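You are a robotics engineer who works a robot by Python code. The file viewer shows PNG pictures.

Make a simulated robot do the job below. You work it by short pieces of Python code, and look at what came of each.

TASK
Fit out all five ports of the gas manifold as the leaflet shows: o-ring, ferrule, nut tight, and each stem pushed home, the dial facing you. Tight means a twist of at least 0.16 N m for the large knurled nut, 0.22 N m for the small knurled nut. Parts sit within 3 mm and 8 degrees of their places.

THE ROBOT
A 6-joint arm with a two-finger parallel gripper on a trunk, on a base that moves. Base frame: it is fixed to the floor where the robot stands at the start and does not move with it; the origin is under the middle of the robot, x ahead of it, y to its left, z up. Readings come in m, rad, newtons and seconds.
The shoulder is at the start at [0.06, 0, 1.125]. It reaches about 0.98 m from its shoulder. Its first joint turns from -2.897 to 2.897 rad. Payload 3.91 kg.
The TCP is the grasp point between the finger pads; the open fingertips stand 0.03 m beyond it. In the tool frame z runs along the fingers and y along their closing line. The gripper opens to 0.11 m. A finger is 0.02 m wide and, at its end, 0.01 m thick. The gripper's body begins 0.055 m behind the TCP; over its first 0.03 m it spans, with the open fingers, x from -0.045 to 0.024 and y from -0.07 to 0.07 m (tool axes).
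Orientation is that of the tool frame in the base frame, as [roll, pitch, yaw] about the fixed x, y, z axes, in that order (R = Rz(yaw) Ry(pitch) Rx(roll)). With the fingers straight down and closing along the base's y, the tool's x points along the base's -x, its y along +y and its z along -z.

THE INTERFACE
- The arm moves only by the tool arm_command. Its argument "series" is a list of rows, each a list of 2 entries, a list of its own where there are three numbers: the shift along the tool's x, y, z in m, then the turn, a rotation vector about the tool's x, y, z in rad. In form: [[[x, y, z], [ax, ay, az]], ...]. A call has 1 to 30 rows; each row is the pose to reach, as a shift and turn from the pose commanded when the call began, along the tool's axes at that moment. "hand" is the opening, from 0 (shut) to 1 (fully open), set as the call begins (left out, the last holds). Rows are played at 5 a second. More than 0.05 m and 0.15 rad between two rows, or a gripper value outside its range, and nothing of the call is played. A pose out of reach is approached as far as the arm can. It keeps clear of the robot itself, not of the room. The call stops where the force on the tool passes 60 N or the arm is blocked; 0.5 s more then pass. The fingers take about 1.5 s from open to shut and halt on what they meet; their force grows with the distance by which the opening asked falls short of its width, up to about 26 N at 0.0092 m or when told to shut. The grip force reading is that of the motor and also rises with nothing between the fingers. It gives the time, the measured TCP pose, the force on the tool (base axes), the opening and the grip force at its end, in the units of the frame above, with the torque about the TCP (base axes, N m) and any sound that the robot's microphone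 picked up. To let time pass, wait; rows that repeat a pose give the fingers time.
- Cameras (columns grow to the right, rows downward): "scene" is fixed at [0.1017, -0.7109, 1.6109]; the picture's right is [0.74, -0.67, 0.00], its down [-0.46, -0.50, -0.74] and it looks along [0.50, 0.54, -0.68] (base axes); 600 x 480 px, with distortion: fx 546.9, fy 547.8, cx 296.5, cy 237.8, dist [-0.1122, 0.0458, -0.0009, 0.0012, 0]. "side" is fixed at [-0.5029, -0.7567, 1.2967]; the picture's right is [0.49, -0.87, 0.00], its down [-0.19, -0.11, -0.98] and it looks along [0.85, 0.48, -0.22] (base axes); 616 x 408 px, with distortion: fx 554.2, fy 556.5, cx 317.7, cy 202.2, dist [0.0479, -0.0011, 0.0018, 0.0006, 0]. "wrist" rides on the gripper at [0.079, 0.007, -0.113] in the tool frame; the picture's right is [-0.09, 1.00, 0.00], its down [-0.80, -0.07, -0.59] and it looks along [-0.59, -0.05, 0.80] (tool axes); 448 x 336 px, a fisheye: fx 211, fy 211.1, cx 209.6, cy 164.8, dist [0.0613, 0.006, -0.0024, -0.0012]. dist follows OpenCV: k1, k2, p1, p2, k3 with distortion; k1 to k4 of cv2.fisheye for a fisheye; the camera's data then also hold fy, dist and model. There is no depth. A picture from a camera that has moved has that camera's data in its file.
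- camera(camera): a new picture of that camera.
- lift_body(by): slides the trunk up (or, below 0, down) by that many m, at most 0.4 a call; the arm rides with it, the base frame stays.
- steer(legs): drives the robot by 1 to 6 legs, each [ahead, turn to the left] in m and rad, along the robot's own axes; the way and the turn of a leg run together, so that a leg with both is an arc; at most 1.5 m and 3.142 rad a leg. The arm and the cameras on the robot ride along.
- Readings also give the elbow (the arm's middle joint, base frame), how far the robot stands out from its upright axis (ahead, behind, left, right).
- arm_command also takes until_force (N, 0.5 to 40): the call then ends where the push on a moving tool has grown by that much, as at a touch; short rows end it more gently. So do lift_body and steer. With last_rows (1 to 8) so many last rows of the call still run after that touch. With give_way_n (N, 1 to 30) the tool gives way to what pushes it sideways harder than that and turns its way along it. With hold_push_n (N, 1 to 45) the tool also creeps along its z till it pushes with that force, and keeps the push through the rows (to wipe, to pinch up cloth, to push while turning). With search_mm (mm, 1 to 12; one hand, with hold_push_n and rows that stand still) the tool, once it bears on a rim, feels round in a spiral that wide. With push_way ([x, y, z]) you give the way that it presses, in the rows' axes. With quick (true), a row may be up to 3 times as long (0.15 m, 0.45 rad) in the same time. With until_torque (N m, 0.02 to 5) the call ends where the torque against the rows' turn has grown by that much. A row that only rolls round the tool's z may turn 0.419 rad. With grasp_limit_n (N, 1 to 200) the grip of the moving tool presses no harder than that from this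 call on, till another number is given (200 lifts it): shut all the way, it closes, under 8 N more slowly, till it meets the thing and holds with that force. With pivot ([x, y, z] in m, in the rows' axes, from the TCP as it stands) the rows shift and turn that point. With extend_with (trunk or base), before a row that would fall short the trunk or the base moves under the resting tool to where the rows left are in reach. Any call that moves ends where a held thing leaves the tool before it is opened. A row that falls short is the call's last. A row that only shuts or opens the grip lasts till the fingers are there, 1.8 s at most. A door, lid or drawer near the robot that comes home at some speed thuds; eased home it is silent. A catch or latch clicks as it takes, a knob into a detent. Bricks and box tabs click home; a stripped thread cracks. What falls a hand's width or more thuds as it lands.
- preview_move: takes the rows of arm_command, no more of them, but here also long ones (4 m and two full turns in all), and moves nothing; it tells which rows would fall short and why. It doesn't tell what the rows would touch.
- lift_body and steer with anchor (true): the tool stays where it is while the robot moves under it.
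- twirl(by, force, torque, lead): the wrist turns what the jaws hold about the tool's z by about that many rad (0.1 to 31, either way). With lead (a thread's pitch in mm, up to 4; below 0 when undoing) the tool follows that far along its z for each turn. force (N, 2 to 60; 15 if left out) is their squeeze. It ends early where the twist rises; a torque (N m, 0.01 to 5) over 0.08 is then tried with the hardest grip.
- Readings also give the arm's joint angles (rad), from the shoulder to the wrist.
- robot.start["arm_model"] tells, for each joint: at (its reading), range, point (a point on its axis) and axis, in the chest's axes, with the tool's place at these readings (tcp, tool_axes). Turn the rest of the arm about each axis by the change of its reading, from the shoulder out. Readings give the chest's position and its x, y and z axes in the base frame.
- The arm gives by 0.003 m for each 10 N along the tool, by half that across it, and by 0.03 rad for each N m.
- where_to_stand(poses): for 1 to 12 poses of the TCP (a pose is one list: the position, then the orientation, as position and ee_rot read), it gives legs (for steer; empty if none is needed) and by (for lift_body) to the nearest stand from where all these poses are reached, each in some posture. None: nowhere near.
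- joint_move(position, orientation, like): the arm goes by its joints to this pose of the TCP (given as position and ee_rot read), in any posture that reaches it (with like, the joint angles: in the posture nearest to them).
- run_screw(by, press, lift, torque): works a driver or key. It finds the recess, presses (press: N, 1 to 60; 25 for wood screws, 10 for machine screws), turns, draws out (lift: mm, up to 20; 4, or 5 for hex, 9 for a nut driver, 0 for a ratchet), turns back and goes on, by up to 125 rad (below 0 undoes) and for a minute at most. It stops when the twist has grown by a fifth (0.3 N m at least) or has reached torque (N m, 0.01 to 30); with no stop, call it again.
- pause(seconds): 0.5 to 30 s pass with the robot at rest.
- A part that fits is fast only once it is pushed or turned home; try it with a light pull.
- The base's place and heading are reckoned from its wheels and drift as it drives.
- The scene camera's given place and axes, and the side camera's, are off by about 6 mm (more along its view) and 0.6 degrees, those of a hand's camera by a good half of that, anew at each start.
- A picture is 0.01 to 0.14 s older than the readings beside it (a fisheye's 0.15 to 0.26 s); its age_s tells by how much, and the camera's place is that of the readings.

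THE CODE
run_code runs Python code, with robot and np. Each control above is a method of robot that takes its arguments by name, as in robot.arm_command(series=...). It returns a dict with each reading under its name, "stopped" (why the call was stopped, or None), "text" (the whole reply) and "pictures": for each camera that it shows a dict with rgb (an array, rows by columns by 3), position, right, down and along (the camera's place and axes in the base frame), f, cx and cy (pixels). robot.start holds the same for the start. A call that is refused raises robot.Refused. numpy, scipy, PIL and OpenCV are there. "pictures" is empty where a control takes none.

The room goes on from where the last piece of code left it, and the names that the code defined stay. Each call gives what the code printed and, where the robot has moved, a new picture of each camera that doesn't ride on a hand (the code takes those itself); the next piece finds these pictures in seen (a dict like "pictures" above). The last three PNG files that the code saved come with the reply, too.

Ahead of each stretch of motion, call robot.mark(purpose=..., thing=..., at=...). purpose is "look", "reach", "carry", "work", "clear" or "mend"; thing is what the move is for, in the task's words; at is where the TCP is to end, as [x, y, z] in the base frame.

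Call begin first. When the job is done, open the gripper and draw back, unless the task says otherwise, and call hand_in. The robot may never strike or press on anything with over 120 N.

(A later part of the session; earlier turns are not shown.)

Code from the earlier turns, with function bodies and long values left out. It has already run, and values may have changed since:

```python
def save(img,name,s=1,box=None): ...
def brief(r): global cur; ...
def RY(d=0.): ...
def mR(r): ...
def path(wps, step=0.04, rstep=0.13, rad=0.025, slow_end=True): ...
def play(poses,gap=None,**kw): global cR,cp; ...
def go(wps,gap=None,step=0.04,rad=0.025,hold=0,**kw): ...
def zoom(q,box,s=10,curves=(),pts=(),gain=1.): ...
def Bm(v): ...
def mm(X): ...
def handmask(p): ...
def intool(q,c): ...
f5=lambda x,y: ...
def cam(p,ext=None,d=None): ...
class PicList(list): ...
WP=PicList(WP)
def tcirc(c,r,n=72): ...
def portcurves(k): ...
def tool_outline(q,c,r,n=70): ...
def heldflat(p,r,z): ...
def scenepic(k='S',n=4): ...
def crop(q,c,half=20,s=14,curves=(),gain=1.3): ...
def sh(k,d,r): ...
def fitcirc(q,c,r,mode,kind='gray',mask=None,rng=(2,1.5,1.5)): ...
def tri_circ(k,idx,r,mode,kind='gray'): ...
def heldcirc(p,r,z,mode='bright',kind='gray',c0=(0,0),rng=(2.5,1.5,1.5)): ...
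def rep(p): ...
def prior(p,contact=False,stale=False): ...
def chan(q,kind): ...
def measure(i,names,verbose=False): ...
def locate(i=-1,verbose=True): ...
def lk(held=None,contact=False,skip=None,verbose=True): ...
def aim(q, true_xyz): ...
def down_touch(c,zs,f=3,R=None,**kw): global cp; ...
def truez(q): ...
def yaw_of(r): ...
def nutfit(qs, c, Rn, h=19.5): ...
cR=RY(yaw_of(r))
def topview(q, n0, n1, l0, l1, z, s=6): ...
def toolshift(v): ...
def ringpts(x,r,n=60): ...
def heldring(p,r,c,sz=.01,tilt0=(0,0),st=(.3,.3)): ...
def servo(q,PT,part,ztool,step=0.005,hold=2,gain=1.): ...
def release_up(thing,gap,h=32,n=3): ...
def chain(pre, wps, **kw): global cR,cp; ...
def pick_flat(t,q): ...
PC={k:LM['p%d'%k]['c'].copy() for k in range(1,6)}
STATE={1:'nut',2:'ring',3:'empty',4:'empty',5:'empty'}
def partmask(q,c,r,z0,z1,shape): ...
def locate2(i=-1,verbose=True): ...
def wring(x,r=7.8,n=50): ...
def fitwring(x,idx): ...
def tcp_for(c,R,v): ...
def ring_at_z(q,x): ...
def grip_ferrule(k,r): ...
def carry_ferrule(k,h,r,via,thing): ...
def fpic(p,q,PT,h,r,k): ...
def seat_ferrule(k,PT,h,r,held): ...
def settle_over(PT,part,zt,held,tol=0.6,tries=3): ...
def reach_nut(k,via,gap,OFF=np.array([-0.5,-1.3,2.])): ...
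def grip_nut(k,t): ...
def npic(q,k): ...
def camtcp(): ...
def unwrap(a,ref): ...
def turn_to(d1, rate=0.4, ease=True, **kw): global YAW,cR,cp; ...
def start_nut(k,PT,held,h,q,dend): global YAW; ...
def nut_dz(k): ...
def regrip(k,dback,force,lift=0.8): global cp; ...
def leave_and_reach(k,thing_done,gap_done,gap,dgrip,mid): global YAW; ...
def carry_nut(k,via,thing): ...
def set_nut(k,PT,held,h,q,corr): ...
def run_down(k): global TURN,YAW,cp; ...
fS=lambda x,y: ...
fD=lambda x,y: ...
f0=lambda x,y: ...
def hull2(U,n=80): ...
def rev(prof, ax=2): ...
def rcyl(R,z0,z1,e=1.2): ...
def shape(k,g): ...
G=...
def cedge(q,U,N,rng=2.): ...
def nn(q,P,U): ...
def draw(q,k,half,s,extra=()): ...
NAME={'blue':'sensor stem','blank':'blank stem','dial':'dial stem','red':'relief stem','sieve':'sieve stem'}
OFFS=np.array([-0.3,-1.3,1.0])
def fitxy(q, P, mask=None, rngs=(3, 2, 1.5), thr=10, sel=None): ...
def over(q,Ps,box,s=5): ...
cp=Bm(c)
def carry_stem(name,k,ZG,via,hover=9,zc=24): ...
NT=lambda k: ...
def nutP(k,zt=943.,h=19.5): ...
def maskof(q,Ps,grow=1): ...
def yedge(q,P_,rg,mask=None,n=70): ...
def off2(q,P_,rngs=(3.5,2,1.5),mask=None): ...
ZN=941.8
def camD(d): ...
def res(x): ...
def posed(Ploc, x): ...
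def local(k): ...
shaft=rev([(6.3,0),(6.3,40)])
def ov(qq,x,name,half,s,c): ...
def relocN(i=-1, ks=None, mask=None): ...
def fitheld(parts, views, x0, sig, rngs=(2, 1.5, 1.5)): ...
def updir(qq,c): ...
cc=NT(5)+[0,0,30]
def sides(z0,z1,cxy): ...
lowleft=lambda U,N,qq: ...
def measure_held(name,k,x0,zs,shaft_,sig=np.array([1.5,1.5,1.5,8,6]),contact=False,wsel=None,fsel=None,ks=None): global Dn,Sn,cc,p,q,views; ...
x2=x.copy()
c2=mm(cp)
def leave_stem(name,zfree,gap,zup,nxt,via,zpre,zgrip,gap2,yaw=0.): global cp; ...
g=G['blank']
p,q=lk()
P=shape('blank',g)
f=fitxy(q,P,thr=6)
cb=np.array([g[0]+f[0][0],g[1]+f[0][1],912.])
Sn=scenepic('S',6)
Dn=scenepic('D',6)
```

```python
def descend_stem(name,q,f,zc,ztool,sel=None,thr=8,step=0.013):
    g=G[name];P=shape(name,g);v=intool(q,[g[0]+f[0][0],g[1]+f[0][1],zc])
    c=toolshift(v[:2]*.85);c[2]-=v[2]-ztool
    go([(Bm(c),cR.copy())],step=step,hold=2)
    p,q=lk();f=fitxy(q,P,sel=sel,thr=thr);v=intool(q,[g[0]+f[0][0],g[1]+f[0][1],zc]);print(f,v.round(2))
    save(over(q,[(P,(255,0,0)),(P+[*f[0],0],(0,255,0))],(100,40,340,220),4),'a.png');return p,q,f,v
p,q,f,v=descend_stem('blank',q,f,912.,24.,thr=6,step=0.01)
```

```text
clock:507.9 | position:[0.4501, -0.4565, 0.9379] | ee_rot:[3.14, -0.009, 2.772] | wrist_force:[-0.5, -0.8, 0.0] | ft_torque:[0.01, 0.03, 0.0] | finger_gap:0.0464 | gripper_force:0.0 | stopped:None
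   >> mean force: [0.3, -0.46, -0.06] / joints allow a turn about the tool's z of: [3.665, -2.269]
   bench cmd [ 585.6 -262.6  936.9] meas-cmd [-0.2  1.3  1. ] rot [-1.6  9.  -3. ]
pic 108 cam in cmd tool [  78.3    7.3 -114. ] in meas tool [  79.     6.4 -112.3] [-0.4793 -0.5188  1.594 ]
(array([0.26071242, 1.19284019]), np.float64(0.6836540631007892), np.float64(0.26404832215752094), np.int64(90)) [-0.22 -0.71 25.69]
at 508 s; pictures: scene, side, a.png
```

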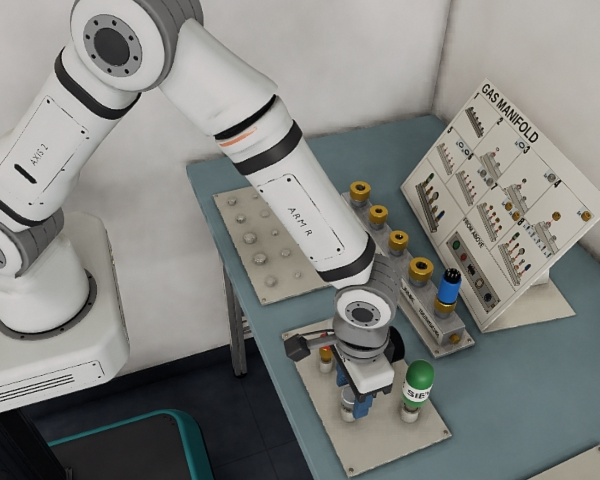

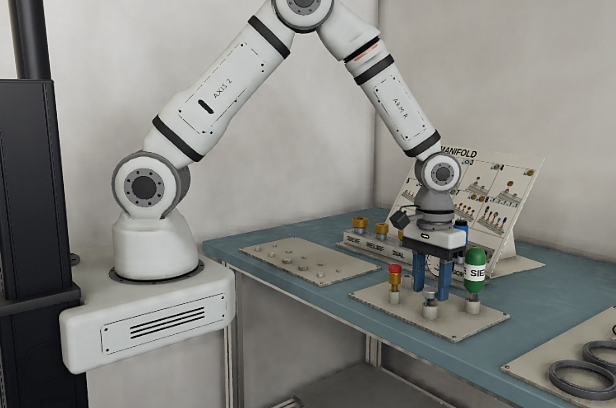

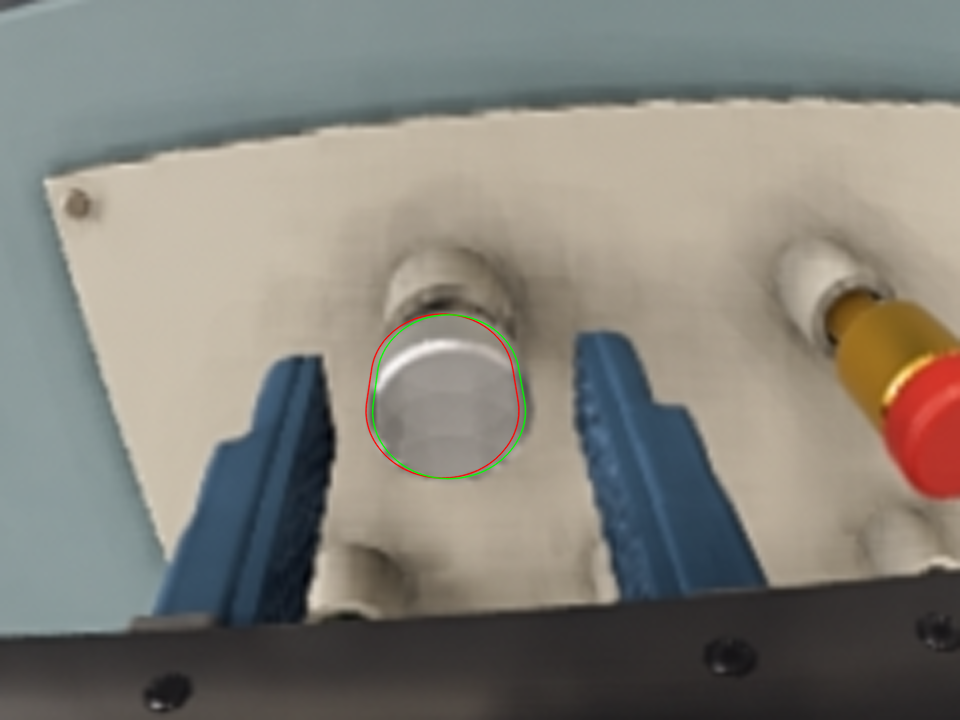

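```python
c=toolshift([0,-0.4]);c[2]-=1.3
play([(Bm(c),cR)]*4,gap=0.0,grasp_limit_n=200)
assert 0.024<cur['finger_gap']<0.033
p,q=lk(verbose=False,contact=True);f=fitxy(q,P,sel=lambda U,N:abs(N[:,1])>0.5,thr=6);vin=intool(q,[g[0]+f[0][0],g[1]+f[0][1],912.]);print(f,vin.round(2))
ZG=(mm(cur['position'])[2]+camtcp()[2]+mm(cp)[2])/3;print('grip z',ZG)
G['blank'][2]=14.3
zt=carry_stem('blank',4,ZG,[(0,0,987),(755,-105,985)],hover=6.5)
shaftL=rev([(9.5,0),(9.5,40)])
p,q=lk(verbose=False);tp=mm(q['tp']);x0=np.array([tp[0],tp[1],tp[2]-zt,0,0.])
x=measure_held('blank',4,x0,(10,24,35),shaftL,wsel=lambda U,N,qq:abs(N[:,1])>0.45)
```

```text
clock:508.8 | position:[0.4503, -0.4558, 0.9375] | ee_rot:[3.14, -0.009, 2.772] | wrist_force:[0.3, -1.1, -0.4] | ft_torque:[0.01, 0.0, -0.02] | finger_gap:0.0291 | gripper_force:25.5 | stopped:None
   >> mean force: [0.17, 0.22, 0.23] / joints allow a turn about the tool's z of: [3.665, -2.269]
   bench cmd [ 585.6 -263.   935.6] meas-cmd [-0.3  2.4  1.9] rot [-1.6  9.  -3. ]
pic 109 cam in cmd tool [  76.1    7.6 -113.9] in meas tool [  76.8    5.6 -111.3] [-0.478  -0.5206  1.5942]
(array([0.77409715, 1.44468115]), np.float64(0.7850913486026911), np.float64(0.12515487803887027), np.int64(56)) [-0.06 -0.12 24.38]
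grip z 936.665826657137
clock:512.3 | position:[0.7154, -0.3719, 1.0234] | ee_rot:[3.134, -0.007, 2.78] | wrist_force:[-0.2, 0.8, -1.1] | ft_torque:[0.0, 0.0, 0.02] | finger_gap:0.0291 | gripper_force:25.9 | stopped:None
   >> mean force: [0.13, 0.09, -1.63] / joints allow a turn about the tool's z of: [3.142, -2.793]
   bench cmd [ 800.9  -87.3 1021.7] meas-cmd [0.8 1.3 1.7] rot [-7.6  7.   1. ]
pic 110 cam in cmd tool [  76.9    6.3 -115.4] in meas tool [  78.6    5.8 -113.1] [-0.4822 -0.5152  1.5992]
pic 111 cam in cmd tool [  76.9    6.3 -115.4] in meas tool [  78.6    5.8 -113.1] [-0.4822 -0.5152  1.5992]
  relocN d [ 1.43 -0.21  1.63  7.41  7.1  -0.75] [70, 70, 51] TCP [ 802.3  -87.5 1023.3]
  held [801.57 -87.65 953.42 -15.09   0.56] [('S', 40, np.float64(0.04)), ('D', 50, np.float64(-0.02)), ('W', 71, np.float64(0.05)), ('S', 20, np.float64(0.01)), ('D', 44, np.float64(-0.2))]
  tip - hole [ 0.4  -1.66] height 11.6
at 512 s; pictures: scene, side, a.png
```

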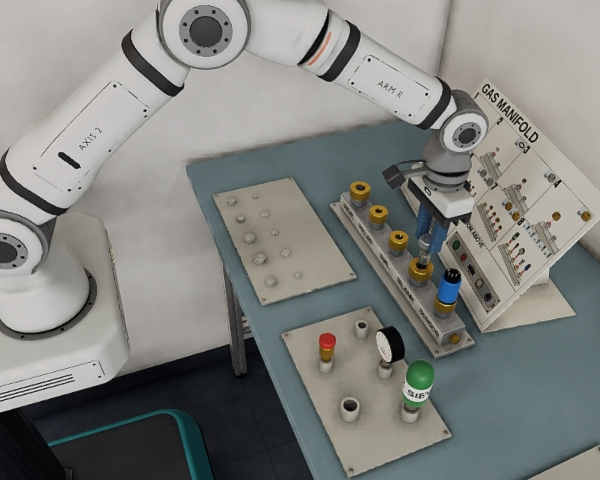

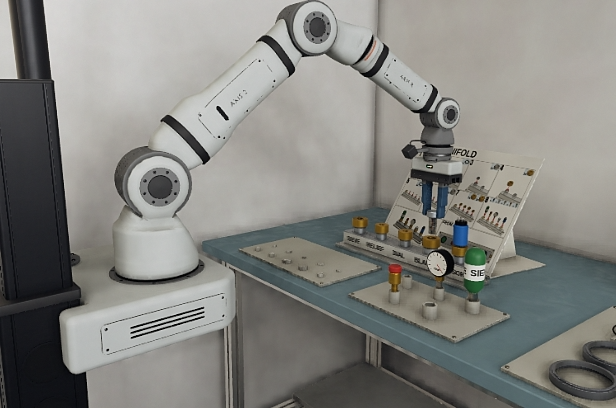

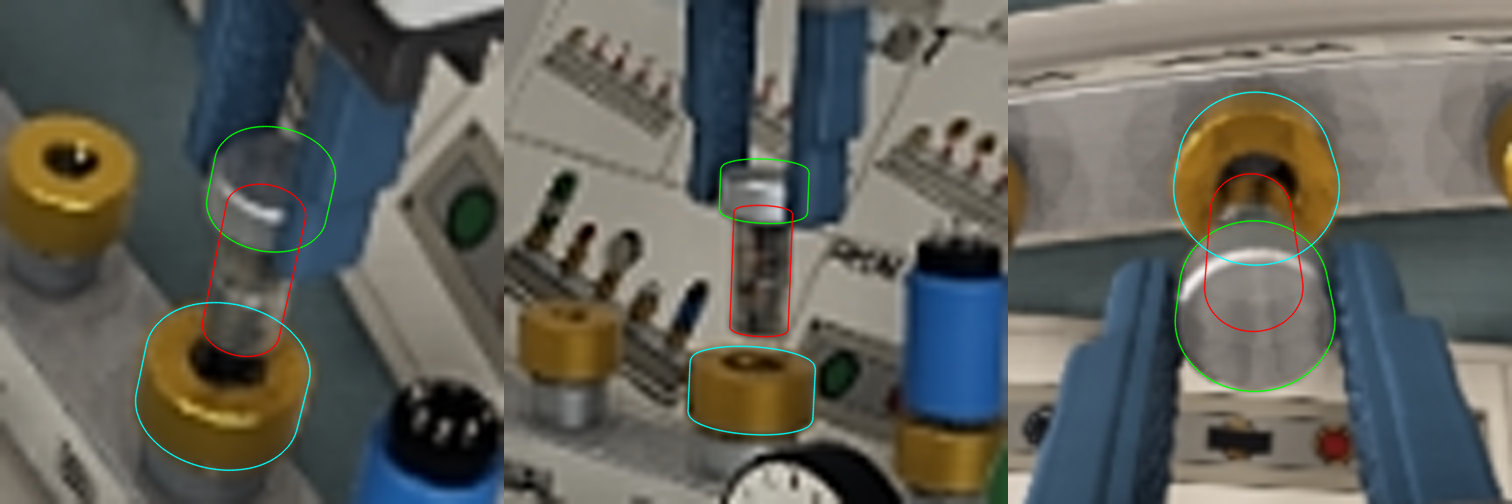

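```python
robot.mark(purpose='work',thing=NAME['blank'],at=Bm([*PC[4][:2],975]).tolist())
e=PC[4][:2]-x[:2];dz=-7.5;c=mm(cp)+[e[0]*.9,e[1]*.9,dz]
go([(Bm(c),cR.copy())],step=0.005,hold=2)
x=measure_held('blank',4,x+[e[0]*.9,e[1]*.9,dz-1,8,0],(10,24,35),shaftL,wsel=lambda U,N,qq:abs(N[:,1])>0.45)
```

```text
clock:513.4 | position:[0.7157, -0.3703, 1.0153] | ee_rot:[3.134, -0.007, 2.78] | wrist_force:[-0.5, 0.3, -0.9] | ft_torque:[0.01, 0.0, -0.02] | finger_gap:0.0291 | gripper_force:26.2 | stopped:None
   >> mean force: [-0.02, -0.21, -1.15] / joints allow a turn about the tool's z of: [3.142, -2.793]
   bench cmd [ 800.5  -85.8 1014.2] meas-cmd [0.9 1.4 1.1] rot [-7.6  7.   1. ]
pic 112 cam in cmd tool [  77.2    8.4 -115. ] in meas tool [  78.9    7.8 -113.3] [-0.4803 -0.5166  1.6023]
  relocN d [ 0.61  0.13  0.9   6.69  7.56 -1.72] [70, 70, 49] TCP [ 801.12  -85.67 1015.07]
  held [800.27 -85.83 944.94  -8.59   1.74] [('S', 44, np.float64(0.01)), ('D', 49, np.float64(-0.06)), ('W', 71, np.float64(0.12)), ('S', 19, np.float64(0.03)), ('D', 44, np.float64(-0.22))]
  tip - hole [-0.9   0.16] height 3.1
at 513 s; pictures: scene, side, a.png
```

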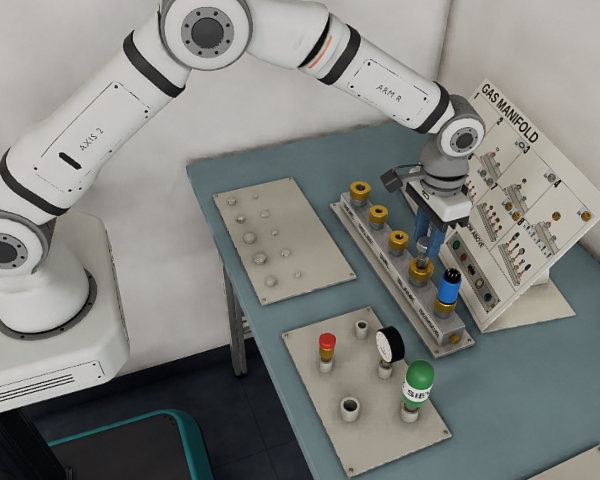

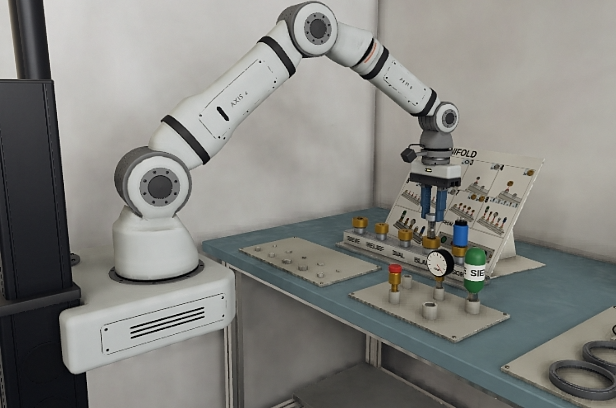

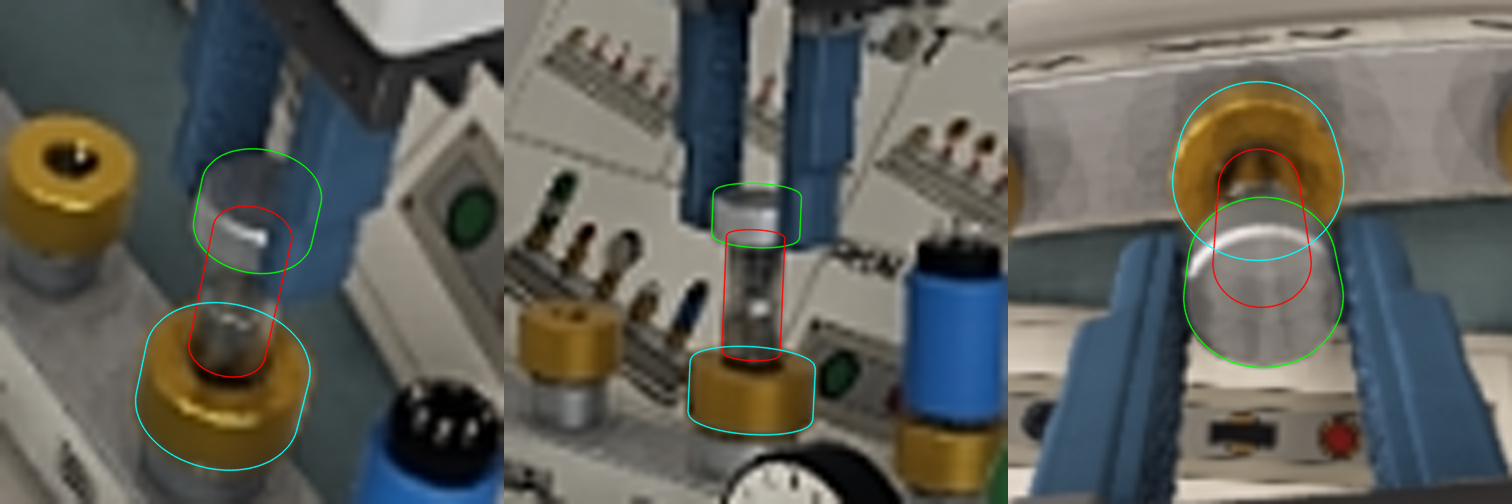

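```python
def insert(x,corr,zt,over_=11.,fmax=32):
    global cp
    c0=mm(cp);tip0=mm(q['tp'])[2]-zt+.8;h0=tip0-ZN
    r=down_touch(c0+[corr[0],corr[1],0],[1,2.3,3.8,5.5,7.5,10,13,16,19,22,25],6)
    d=-(h0-(c0[2]-mm(cp)[2]));print('depth at first resistance',round(d,1),r['stopped'] is not None)
    if d<8: return False,d
    c1=mm(cp);L=38.3-d+over_
    r=down_touch(c1,list(np.linspace(0,L,int(np.ceil(L/2.4))+1)[1:])+[L,L],fmax)
    zm=(mm(r['position'])[2]+camtcp()[2])/2;d=ZN-(zm-zt+.8);print('depth',round(d,1),'TCP z',round(zm,1),r['wrist_force'])
    return True,zm
ok,zm=insert(x,(0.6,-0.1),zt)
Sn=scenepic('S',6);Dn=scenepic('D',6);p,q=lk(contact=True,verbose=False)
save(np.hstack([crop(Sn,NT(4)+[0,0,10],25,10),crop(Dn,NT(4)+[0,0,10],25,10),zoom(q,np.array([165,70,265,170]),5)]),'a.png')
```

```text
clock:516.0 | position:[0.7156, -0.3704, 0.9891] | ee_rot:[3.138, -0.011, 2.78] | wrist_force:[-1.0, -0.2, -1.4] | ft_torque:[-0.04, 0.06, 0.01] | finger_gap:0.0291 | gripper_force:25.7 | stopped:None
   >> joints allow a turn about the tool's z of: [3.142, -2.793]
   bench cmd [801.1 -85.9 989.2] meas-cmd [ 0.2  1.4 -0.1] rot [-3.6 11.   1. ]
depth at first resistance 23.1 False
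clock:518.8 | position:[0.7161, -0.3711, 0.9744] | ee_rot:[3.139, -0.002, 2.78] | wrist_force:[-1.0, 0.1, 22.4] | ft_torque:[0.04, 0.08, 0.0] | finger_gap:0.0291 | gripper_force:26.2 | stopped:None
   >> mean force: [-1.92, 1.39, 22.22] / joints allow a turn about the tool's z of: [3.142, -2.793] / heard: snap
   bench cmd [801.1 -85.9 963. ] meas-cmd [ 0.9  0.9 11.4] rot [-2.6  2.   1. ]
depth 37.9 TCP z 975.3 [-1.0, 0.1, 22.4]
pic 113 cam in cmd tool [  78.5    7.9 -125.4] in meas tool [  79.7    7.2 -113.8] [-0.4833 -0.5244  1.5973]
at 519 s; pictures: scene, side, a.png
```

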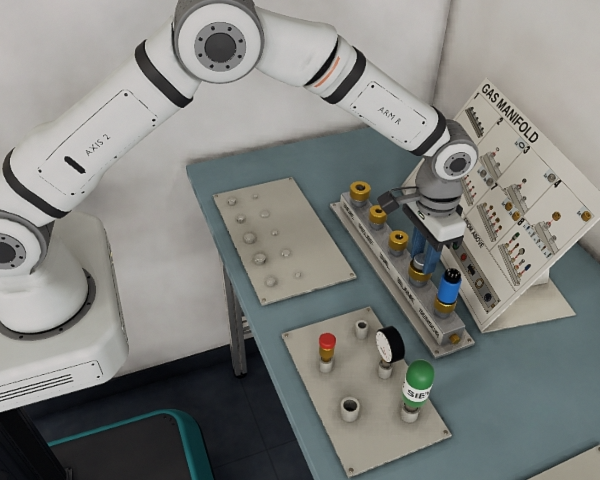

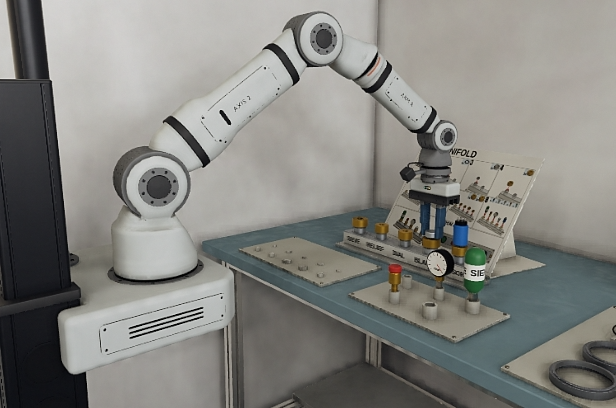

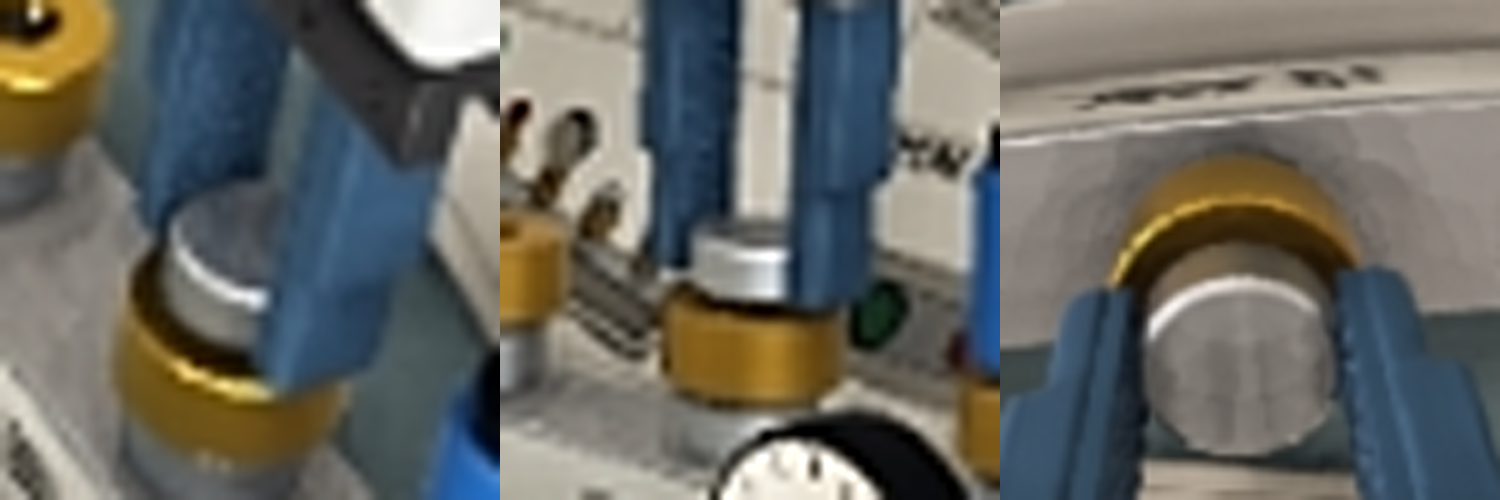

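```python
STATE[4]='stem';DYAW=0.008
leave_stem('blank',974.0,0.044,1012,'dial',[[740,-112,1022],1022],992,958,0.069)
g=G['dial'];p,q=lk();P=shape('dial',g);f=fitxy(q,P,thr=8,mask=handmask(p));print(f)
print(intool(q,[g[0]+f[0][0],g[1]+f[0][1],g[3]]).round(2))
save(over(q,[(P,(255,0,0)),(P+[*f[0],0],(0,255,0))],(80,20,360,220),4),'a.png')
```

```text
clock:519.4 | position:[0.7163, -0.3713, 0.9744] | ee_rot:[3.139, -0.003, 2.78] | wrist_force:[0.3, 2.3, -0.4] | ft_torque:[0.04, -0.13, -0.03] | finger_gap:0.0291 | gripper_force:26.0 | stopped:None
   >> joints allow a turn about the tool's z of: [3.142, -2.793]
   bench cmd [801.1 -85.9 974. ] meas-cmd [1.2 0.8 0.4] rot [-2.6  3.   1. ]
clock:521.5 | position:[0.7147, -0.3719, 1.0121] | ee_rot:[3.137, -0.003, 2.78] | wrist_force:[-0.9, 0.7, 0.8] | ft_torque:[0.02, 0.0, 0.0] | finger_gap:0.0442 | gripper_force:0.0 | stopped:None
   >> joints allow a turn about the tool's z of: [3.142, -2.793]
   bench cmd [ 801.1  -85.9 1012. ] meas-cmd [-0.1 -0.3  0.1] rot [-4.6  3.   1. ]
clock:523.5 | position:[0.5425, -0.4471, 0.994] | ee_rot:[3.141, -0.007, 2.774] | wrist_force:[-0.3, 0.2, 0.6] | ft_torque:[-0.02, -0.01, -0.01] | finger_gap:0.0691 | gripper_force:0.0 | stopped:None
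   >> mean force: [0.13, 0.24, -0.19] / joints allow a turn about the tool's z of: [3.491, -2.443]
   bench cmd [ 668.8 -219.3  993. ] meas-cmd [-0.8  0.3  1. ] rot [-0.6  7.  -5. ]
pic 114 cam in cmd tool [  78.8    5.6 -113.2] in meas tool [  78.7    5.7 -111.6] [-0.4769 -0.5208  1.5929]
 pic 114 d [ 0.79 -1.81  0.4  -0.92  6.47  4.42] prior [-0.5 -0.3  0.5 -0.5  6.8  4.9] ['sc4', 'sc6'] cost 6.5 TCP [ 669.63 -221.06  993.4 ]
(array([0.116403  , 0.58422311]), np.float64(-0.06557288097576475), np.float64(0.17645153285184279), np.int64(90))
[ 0.03  3.74 51.07]
at 524 s; pictures: scene, side, a.png
```

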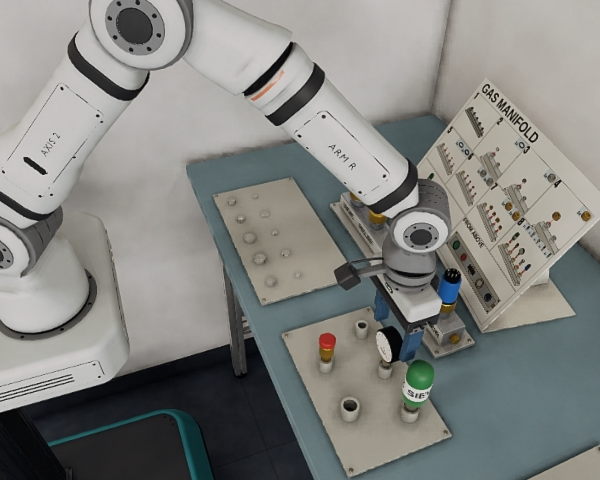

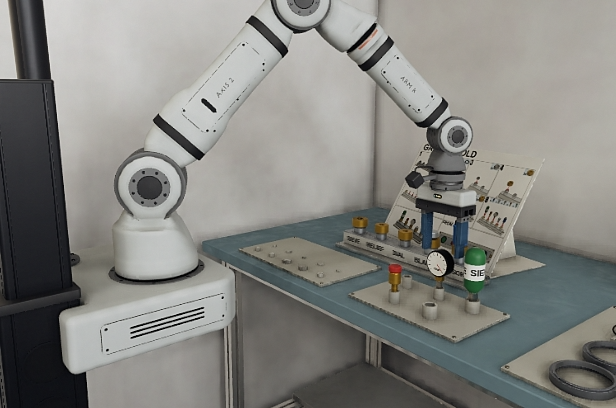

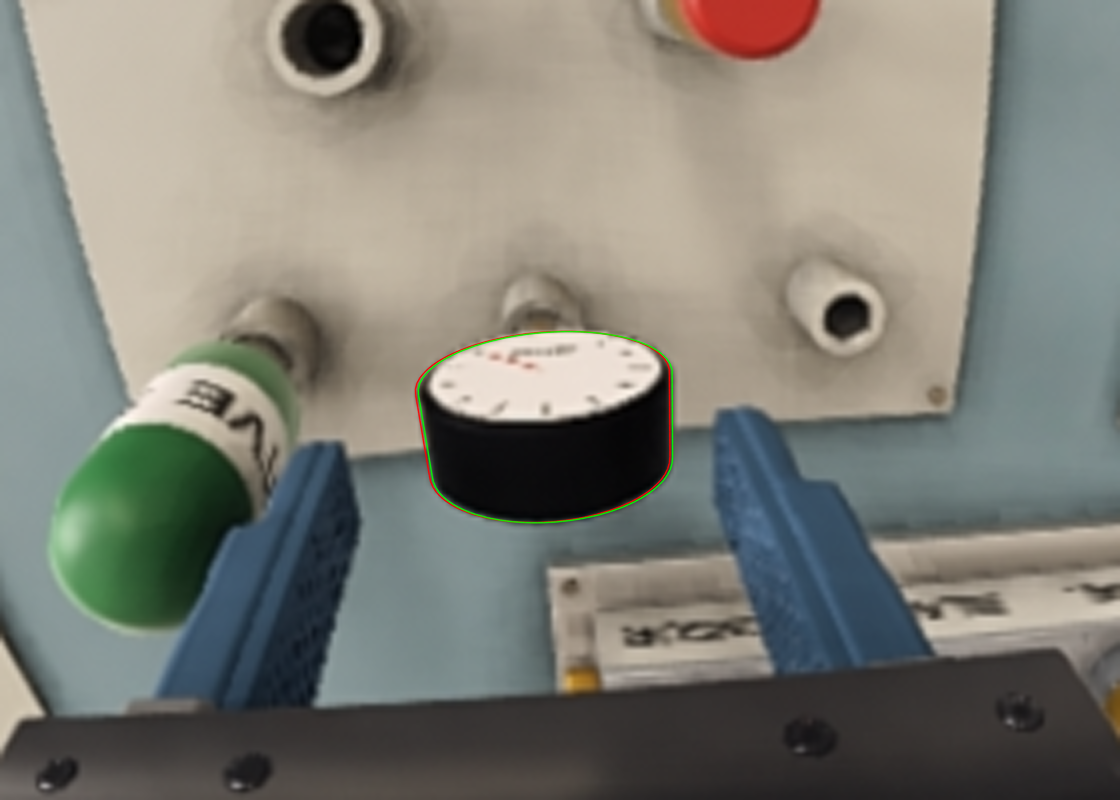

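```python
p,q,f,v=descend_stem('dial',q,f,g[3],16.,step=0.012)
```

```text
clock:525.0 | position:[0.544, -0.4451, 0.9588] | ee_rot:[3.141, -0.007, 2.774] | wrist_force:[0.2, -0.7, 0.3] | ft_torque:[0.01, 0.01, -0.04] | finger_gap:0.0691 | gripper_force:0.1 | stopped:None
   >> mean force: [0.06, 0.13, -0.29] / joints allow a turn about the tool's z of: [3.491, -2.443]
   bench cmd [ 668.8 -216.1  957.9] meas-cmd [-0.1 -0.5  0.9] rot [-0.6  7.  -5. ]
pic 115 cam in cmd tool [  77.7    7.1 -113.8] in meas tool [  78.3    8.  -112.3] [-0.4787 -0.5205  1.5942]
 pic 115 d [ 0.66 -1.13 -0.01 -0.43  6.33  4.1 ] prior [ 0.2 -0.   0.7  0.3  6.4  4.5] ['sc4', 'sc6'] cost 5.7 TCP [ 669.46 -217.2   957.92]
(array([0.20485381, 0.95243905]), np.float64(-0.11867468724437913), np.float64(0.2498352813809106), np.int64(90)) [ 0.03  0.21 15.59]
at 525 s; pictures: scene, side, a.png
```

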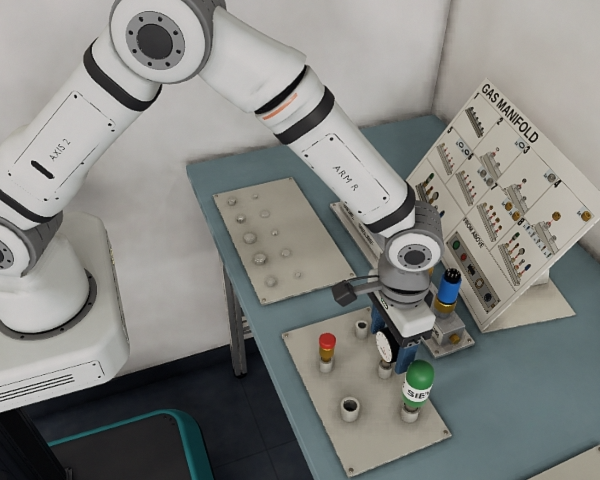

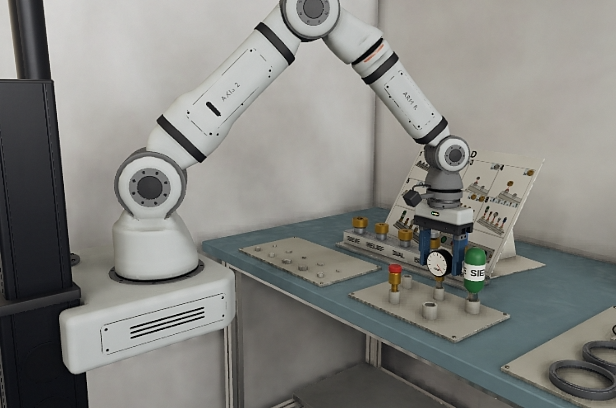

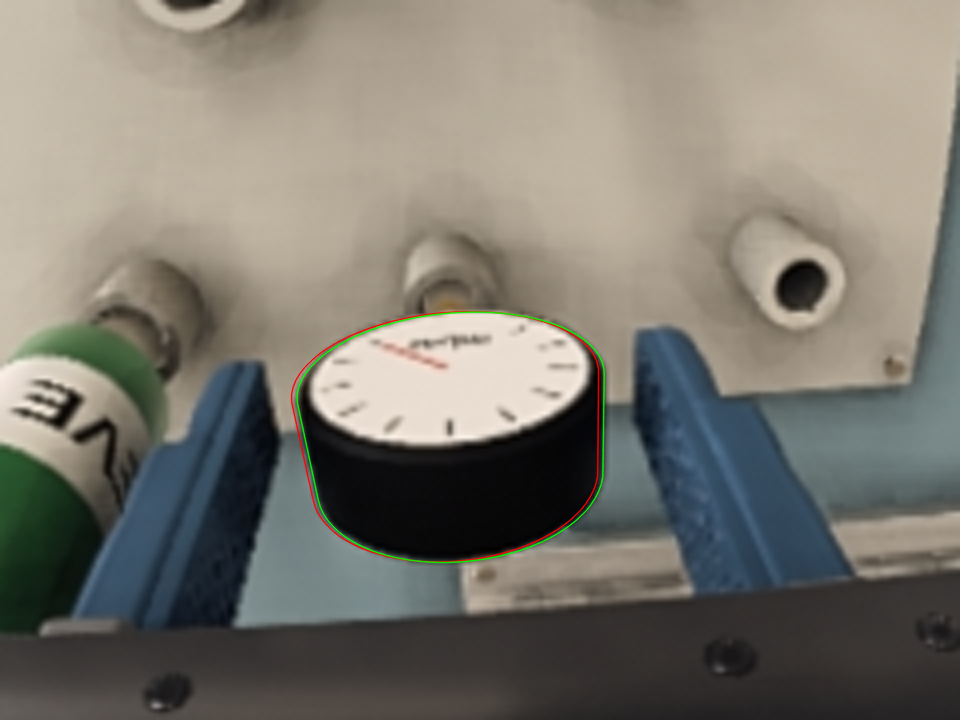

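```python
play([(cp.copy(),cR)]*4,gap=0.0,grasp_limit_n=200)
assert 0.049<cur['finger_gap']<0.057
p,q=lk(verbose=False,contact=True);f=fitxy(q,P,sel=lambda U,N:abs(N[:,1])>0.3,thr=6);vin=intool(q,[g[0]+f[0][0],g[1]+f[0][1],g[3]]);print(f,vin.round(2))
ZG=(mm(cur['position'])[2]+camtcp()[2]+mm(cp)[2])/3;print('grip z',ZG)
OFFS=np.array([-0.3,-0.3,0.])
zt=carry_stem('dial',3,ZG,[(0,0,965),(738,-35,970)],hover=6.)
p,q=lk(verbose=False);tp=mm(q['tp']);x0=np.array([tp[0],tp[1],tp[2]-zt+.8,0,0.])
x=measure_held('dial',3,x0,(8,22,33),shaft,wsel=lambda U,N,qq:abs(N[:,1])>0.35,fsel=lambda U,N,qq:(N@updir(qq,cc)<-.3),ks=[1,2,3,4])
```

```text
clock:526.4 | position:[0.5439, -0.4448, 0.9585] | ee_rot:[3.141, -0.007, 2.774] | wrist_force:[0.0, -0.1, 0.1] | ft_torque:[-0.02, -0.01, -0.04] | finger_gap:0.0532 | gripper_force:26.0 | stopped:None
   >> mean force: [0.06, -0.22, 0.26] / joints allow a turn about the tool's z of: [3.491, -2.443]
   bench cmd [ 668.8 -216.1  957.9] meas-cmd [-0.3 -0.2  0.6] rot [-0.6  7.  -5. ]
pic 116 cam in cmd tool [  77.9    7.5 -113.5] in meas tool [  78.4    8.1 -112.3] [-0.4784 -0.5209  1.5938]
(array([0.18855653, 2.03743763]), np.float64(-0.028388097671154355), np.float64(0.2120443915495116), np.int64(67)) [-0.59 -0.07 16.33]
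grip z 958.421592395622
clock:529.7 | position:[0.7451, -0.2979, 1.0416] | ee_rot:[3.136, -0.005, 2.782] | wrist_force:[-0.7, 0.0, -1.5] | ft_torque:[0.04, -0.01, 0.03] | finger_gap:0.0532 | gripper_force:25.6 | stopped:None
   >> mean force: [-0.3, -0.55, -1.66] / joints allow a turn about the tool's z of: [2.967, -2.793]
   bench cmd [ 800.    -6.2 1042.9] meas-cmd [ 2.4 -0.  -1.3] rot [-5.6  5.  -5. ]
pic 117 cam in cmd tool [  75.2    7.  -112.8] in meas tool [  78.1    8.  -113.7] [-0.4844 -0.5154  1.5951]
pic 118 cam in cmd tool [  75.2    7.  -112.8] in meas tool [  78.1    8.  -113.7] [-0.4844 -0.5154  1.5951]
  relocN d [ 2.22 -0.87 -0.23  6.27  4.95  5.01] [70, 70, 57, 51] TCP [ 802.24   -7.08 1042.69]
  held [801.58  -5.94 949.87   3.83 -15.66] [('S', 33, np.float64(-0.03)), ('D', 42, np.float64(-0.31)), ('W', 78, np.float64(-0.3)), ('S', 25, np.float64(-0.12)), ('D', 51, np.float64(0.27))]
  tip - hole [ 1.26 -0.03] height 8.1
at 530 s; pictures: scene, side, a.png
```

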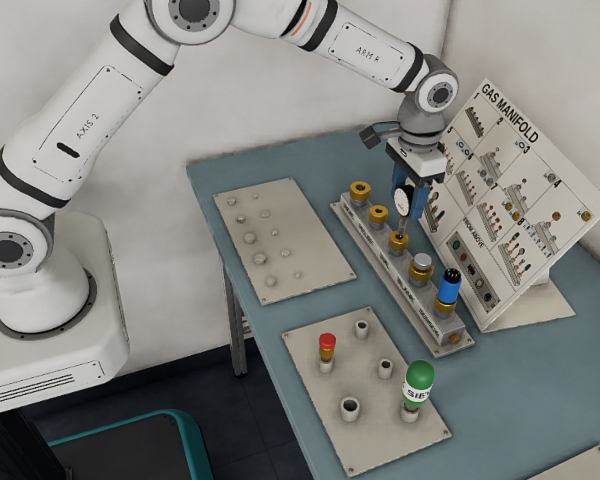

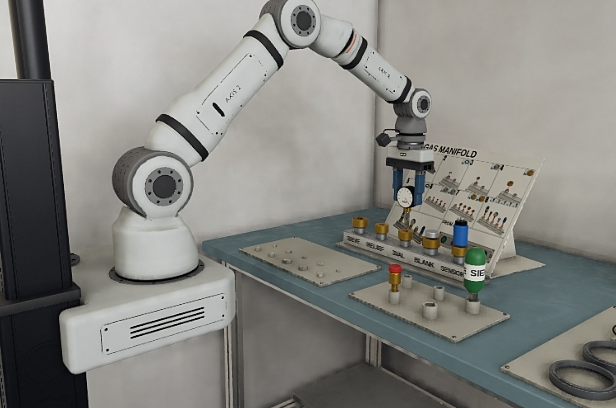

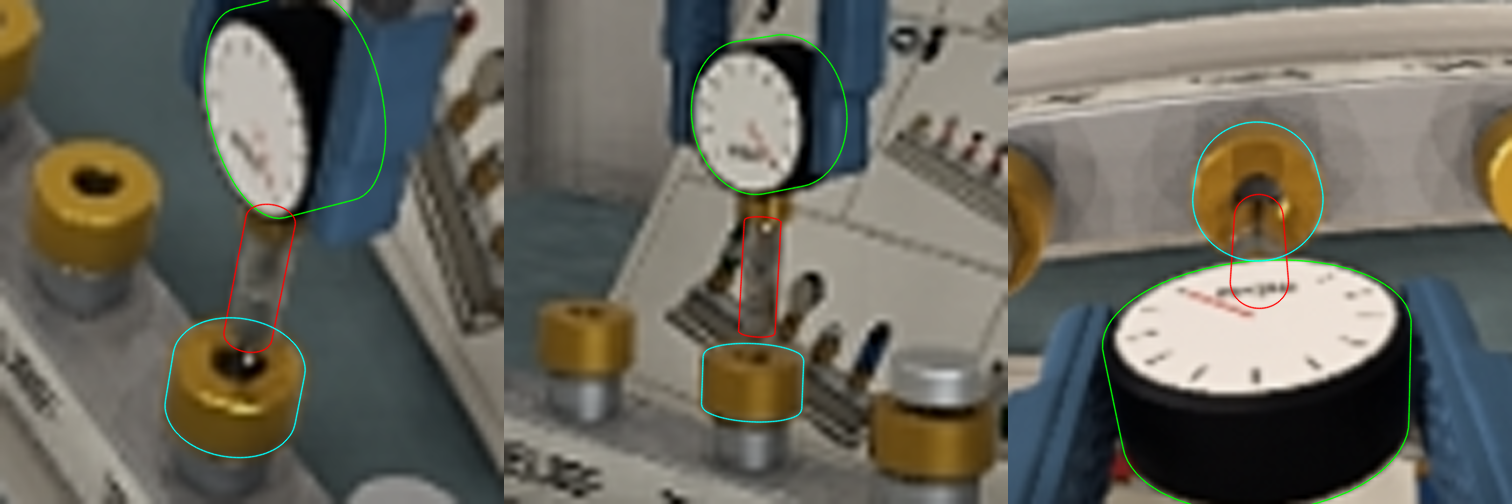

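```python
robot.mark(purpose='work',thing=NAME['dial'],at=Bm([*PC[3][:2],996]).tolist())
e=PC[3][:2]-x[:2];dz=-5.5;c=mm(cp)+[e[0]*.9,e[1]*.9,dz]
go([(Bm(c),cR.copy())],step=0.004,hold=2)
x=measure_held('dial',3,x*[1,1,1,.5,.5]+[e[0]*.9,e[1]*.9,dz,0,0],(8,22,33),shaft,wsel=lambda U,N,qq:abs(N[:,1])>0.35,fsel=lambda U,N,qq:(N@updir(qq,cc)<-.3),ks=[1,2,3,4])
```

```text
clock:530.6 | position:[0.7438, -0.2953, 1.0378] | ee_rot:[3.136, -0.007, 2.783] | wrist_force:[0.7, 0.5, -1.3] | ft_torque:[-0.03, -0.02, 0.0] | finger_gap:0.0532 | gripper_force:25.5 | stopped:None
   >> mean force: [-0.12, 0.07, -1.06] / joints allow a turn about the tool's z of: [2.967, -2.793]
   bench cmd [ 798.9   -6.2 1037.4] meas-cmd [1.4 1.9 0.4] rot [-5.6  7.  -6. ]
pic 119 cam in cmd tool [  76.4    6.3 -112.4] in meas tool [  78.6    5.5 -111.4] [-0.4802 -0.5151  1.596 ]
  relocN d [ 1.75 -0.02  0.38  5.05  7.38  5.09] [70, 70, 52, 51] TCP [ 800.64   -6.2  1037.8 ]
  held [800.15  -5.64 944.61   3.51  -7.8 ] [('S', 31, np.float64(0.02)), ('D', 43, np.float64(-0.39)), ('W', 80, np.float64(-0.21)), ('S', 25, np.float64(0.13)), ('D', 51, np.float64(0.23))]
  tip - hole [-0.18  0.27] height 2.8
at 531 s; pictures: scene, side, a.png
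```

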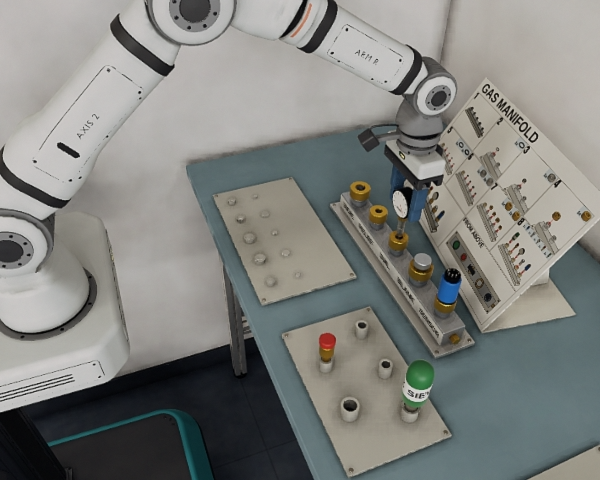

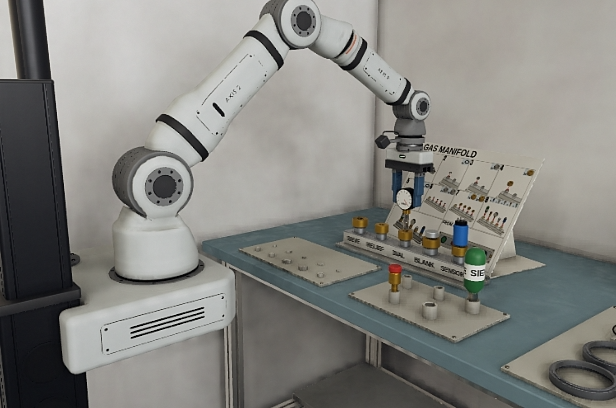

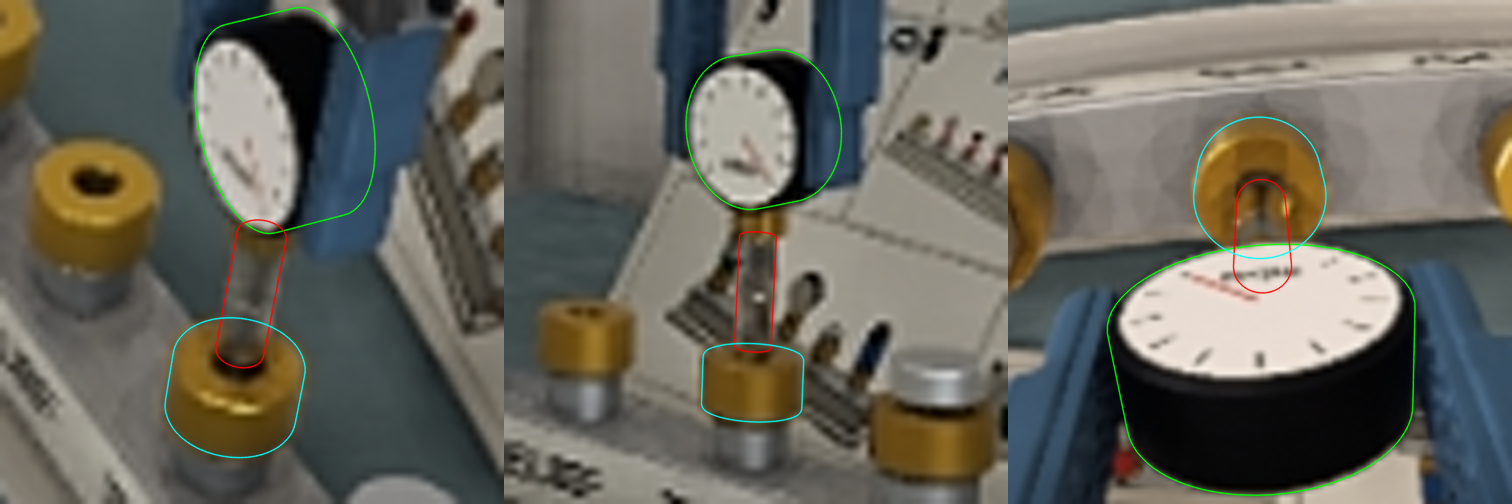

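```python
ok,zm=insert(x,(0.1,-0.1),zt)
Sn=scenepic('S',6);Dn=scenepic('D',6);p,q=lk(contact=True,verbose=False)
save(np.hstack([crop(Sn,NT(3)+[0,0,25],35,7),crop(Dn,NT(3)+[0,0,25],35,7),zoom(q,np.array([145,60,285,200]),3.5)]),'a.png')
```

```text
clock:533.2 | position:[0.7437, -0.2962, 1.0122] | ee_rot:[3.136, -0.007, 2.783] | wrist_force:[0.2, 0.1, -1.8] | ft_torque:[0.02, 0.01, -0.01] | finger_gap:0.0532 | gripper_force:25.5 | stopped:None
   >> joints allow a turn about the tool's z of: [2.967, -2.793]
   bench cmd [ 799.    -6.3 1012.4] meas-cmd [ 1.5  1.1 -0.2] rot [-5.6  7.  -6. ]
depth at first resistance 22.1 False
clock:536.1 | position:[0.7444, -0.2951, 0.9949] | ee_rot:[3.139, 0.004, 2.783] | wrist_force:[0.0, -1.1, 21.5] | ft_torque:[-0.06, 0.06, -0.01] | finger_gap:0.0532 | gripper_force:26.5 | stopped:None
   >> mean force: [0.67, -1.29, 22.75] / joints allow a turn about the tool's z of: [2.967, -2.793] / heard: snap
   bench cmd [799.   -6.3 985.2] meas-cmd [1.8 2.4 9.7] rot [-2.6 -4.  -6. ]
depth 39.0 TCP z 995.9 [0.0, -1.1, 21.5]
pic 120 cam in cmd tool [  78.5    8.6 -123.7] in meas tool [  79.8    7.  -114.3] [-0.486  -0.5252  1.5909]
at 536 s; pictures: scene, side, a.png
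```

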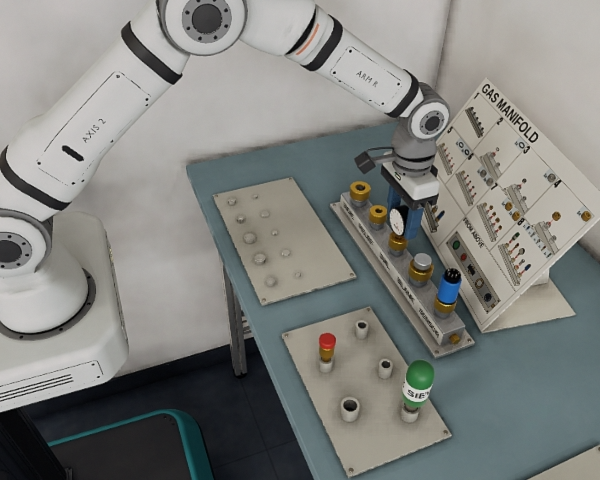

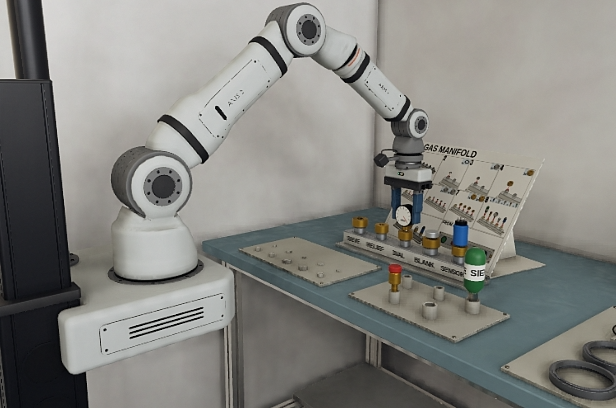

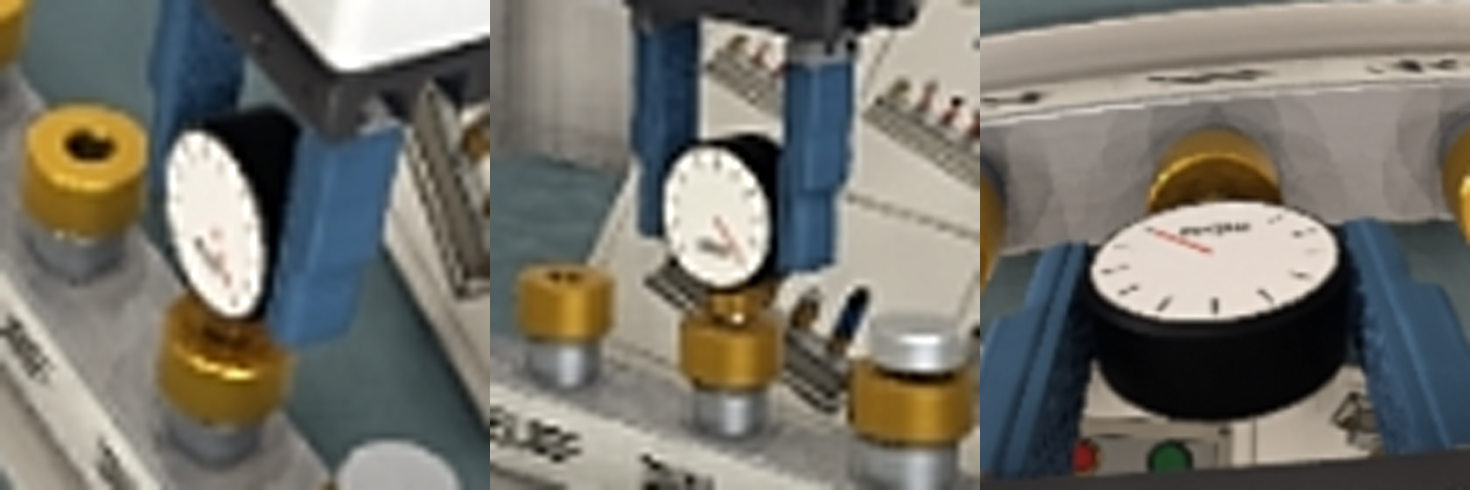

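```python
STATE[3]='stem';OFFS=np.array([-0.3,0.3,0.])
leave_stem('dial',995.0,0.066,1044,'red',[[740,-40,1046],1015],978,945,0.043)
g=G['red'];p,q=lk();P=shape('red',g);f=fitxy(q,P,thr=8,mask=handmask(p),sel=lambda U,N:N[:,1]>-.6);print(f)
print(intool(q,[g[0]+f[0][0],g[1]+f[0][1],935]).round(2))
save(over(q,[(P,(255,0,0)),(P+[*f[0],0],(0,255,0))],(80,20,360,220),4),'a.png')
```

```text
clock:536.8 | position:[0.7445, -0.2951, 0.9949] | ee_rot:[3.139, 0.002, 2.783] | wrist_force:[1.2, -2.4, 0.1] | ft_torque:[-0.2, -0.18, -0.03] | finger_gap:0.0532 | gripper_force:25.7 | stopped:None
   >> joints allow a turn about the tool's z of: [2.967, -2.793]
   bench cmd [799.   -6.3 995. ] meas-cmd [ 1.9  2.4 -0.1] rot [-2.6 -2.  -6. ]
clock:538.8 | position:[0.7429, -0.2968, 1.0441] | ee_rot:[3.138, -0.005, 2.782] | wrist_force:[-0.1, -0.3, 0.3] | ft_torque:[-0.01, -0.03, 0.0] | finger_gap:0.0663 | gripper_force:0.0 | stopped:None
   >> joints allow a turn about the tool's z of: [2.967, -2.793]
   bench cmd [ 799.    -6.3 1044. ] meas-cmd [1.  0.3 0.1] rot [-3.6  5.  -5. ]
clock:541.3 | position:[0.4811, -0.3729, 0.9796] | ee_rot:[3.136, -0.009, 2.775] | wrist_force:[0.4, 0.6, -0.4] | ft_torque:[-0.01, 0.03, -0.01] | finger_gap:0.043 | gripper_force:0.0 | stopped:None
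   >> mean force: [0.37, -0.32, -0.46] / joints allow a turn about the tool's z of: [3.491, -2.443]
   bench cmd [ 584.7 -173.   978. ] meas-cmd [-0.9  0.8  1.6] rot [-5.6  9.  -6. ]
pic 121 cam in cmd tool [  77.7    8.1 -113.3] in meas tool [  77.8    8.3 -111. ] [-0.4798 -0.5143  1.5949]
 pic 121 d [-0.3   0.13  0.6   4.84  8.99  5.98] prior [-0.2  0.9  0.7  5.1  8.9  5.6] ['sc1', 'sc4', 'sc5'] cost 4.5 TCP [ 584.4  -172.87  978.6 ]
(array([ 0.22210575, -0.34885904]), np.float64(0.05655014789999768), np.float64(0.15584553924554712), np.int64(64))
[-1.21 -1.   43.59]
at 541 s; pictures: scene, side, a.png
```

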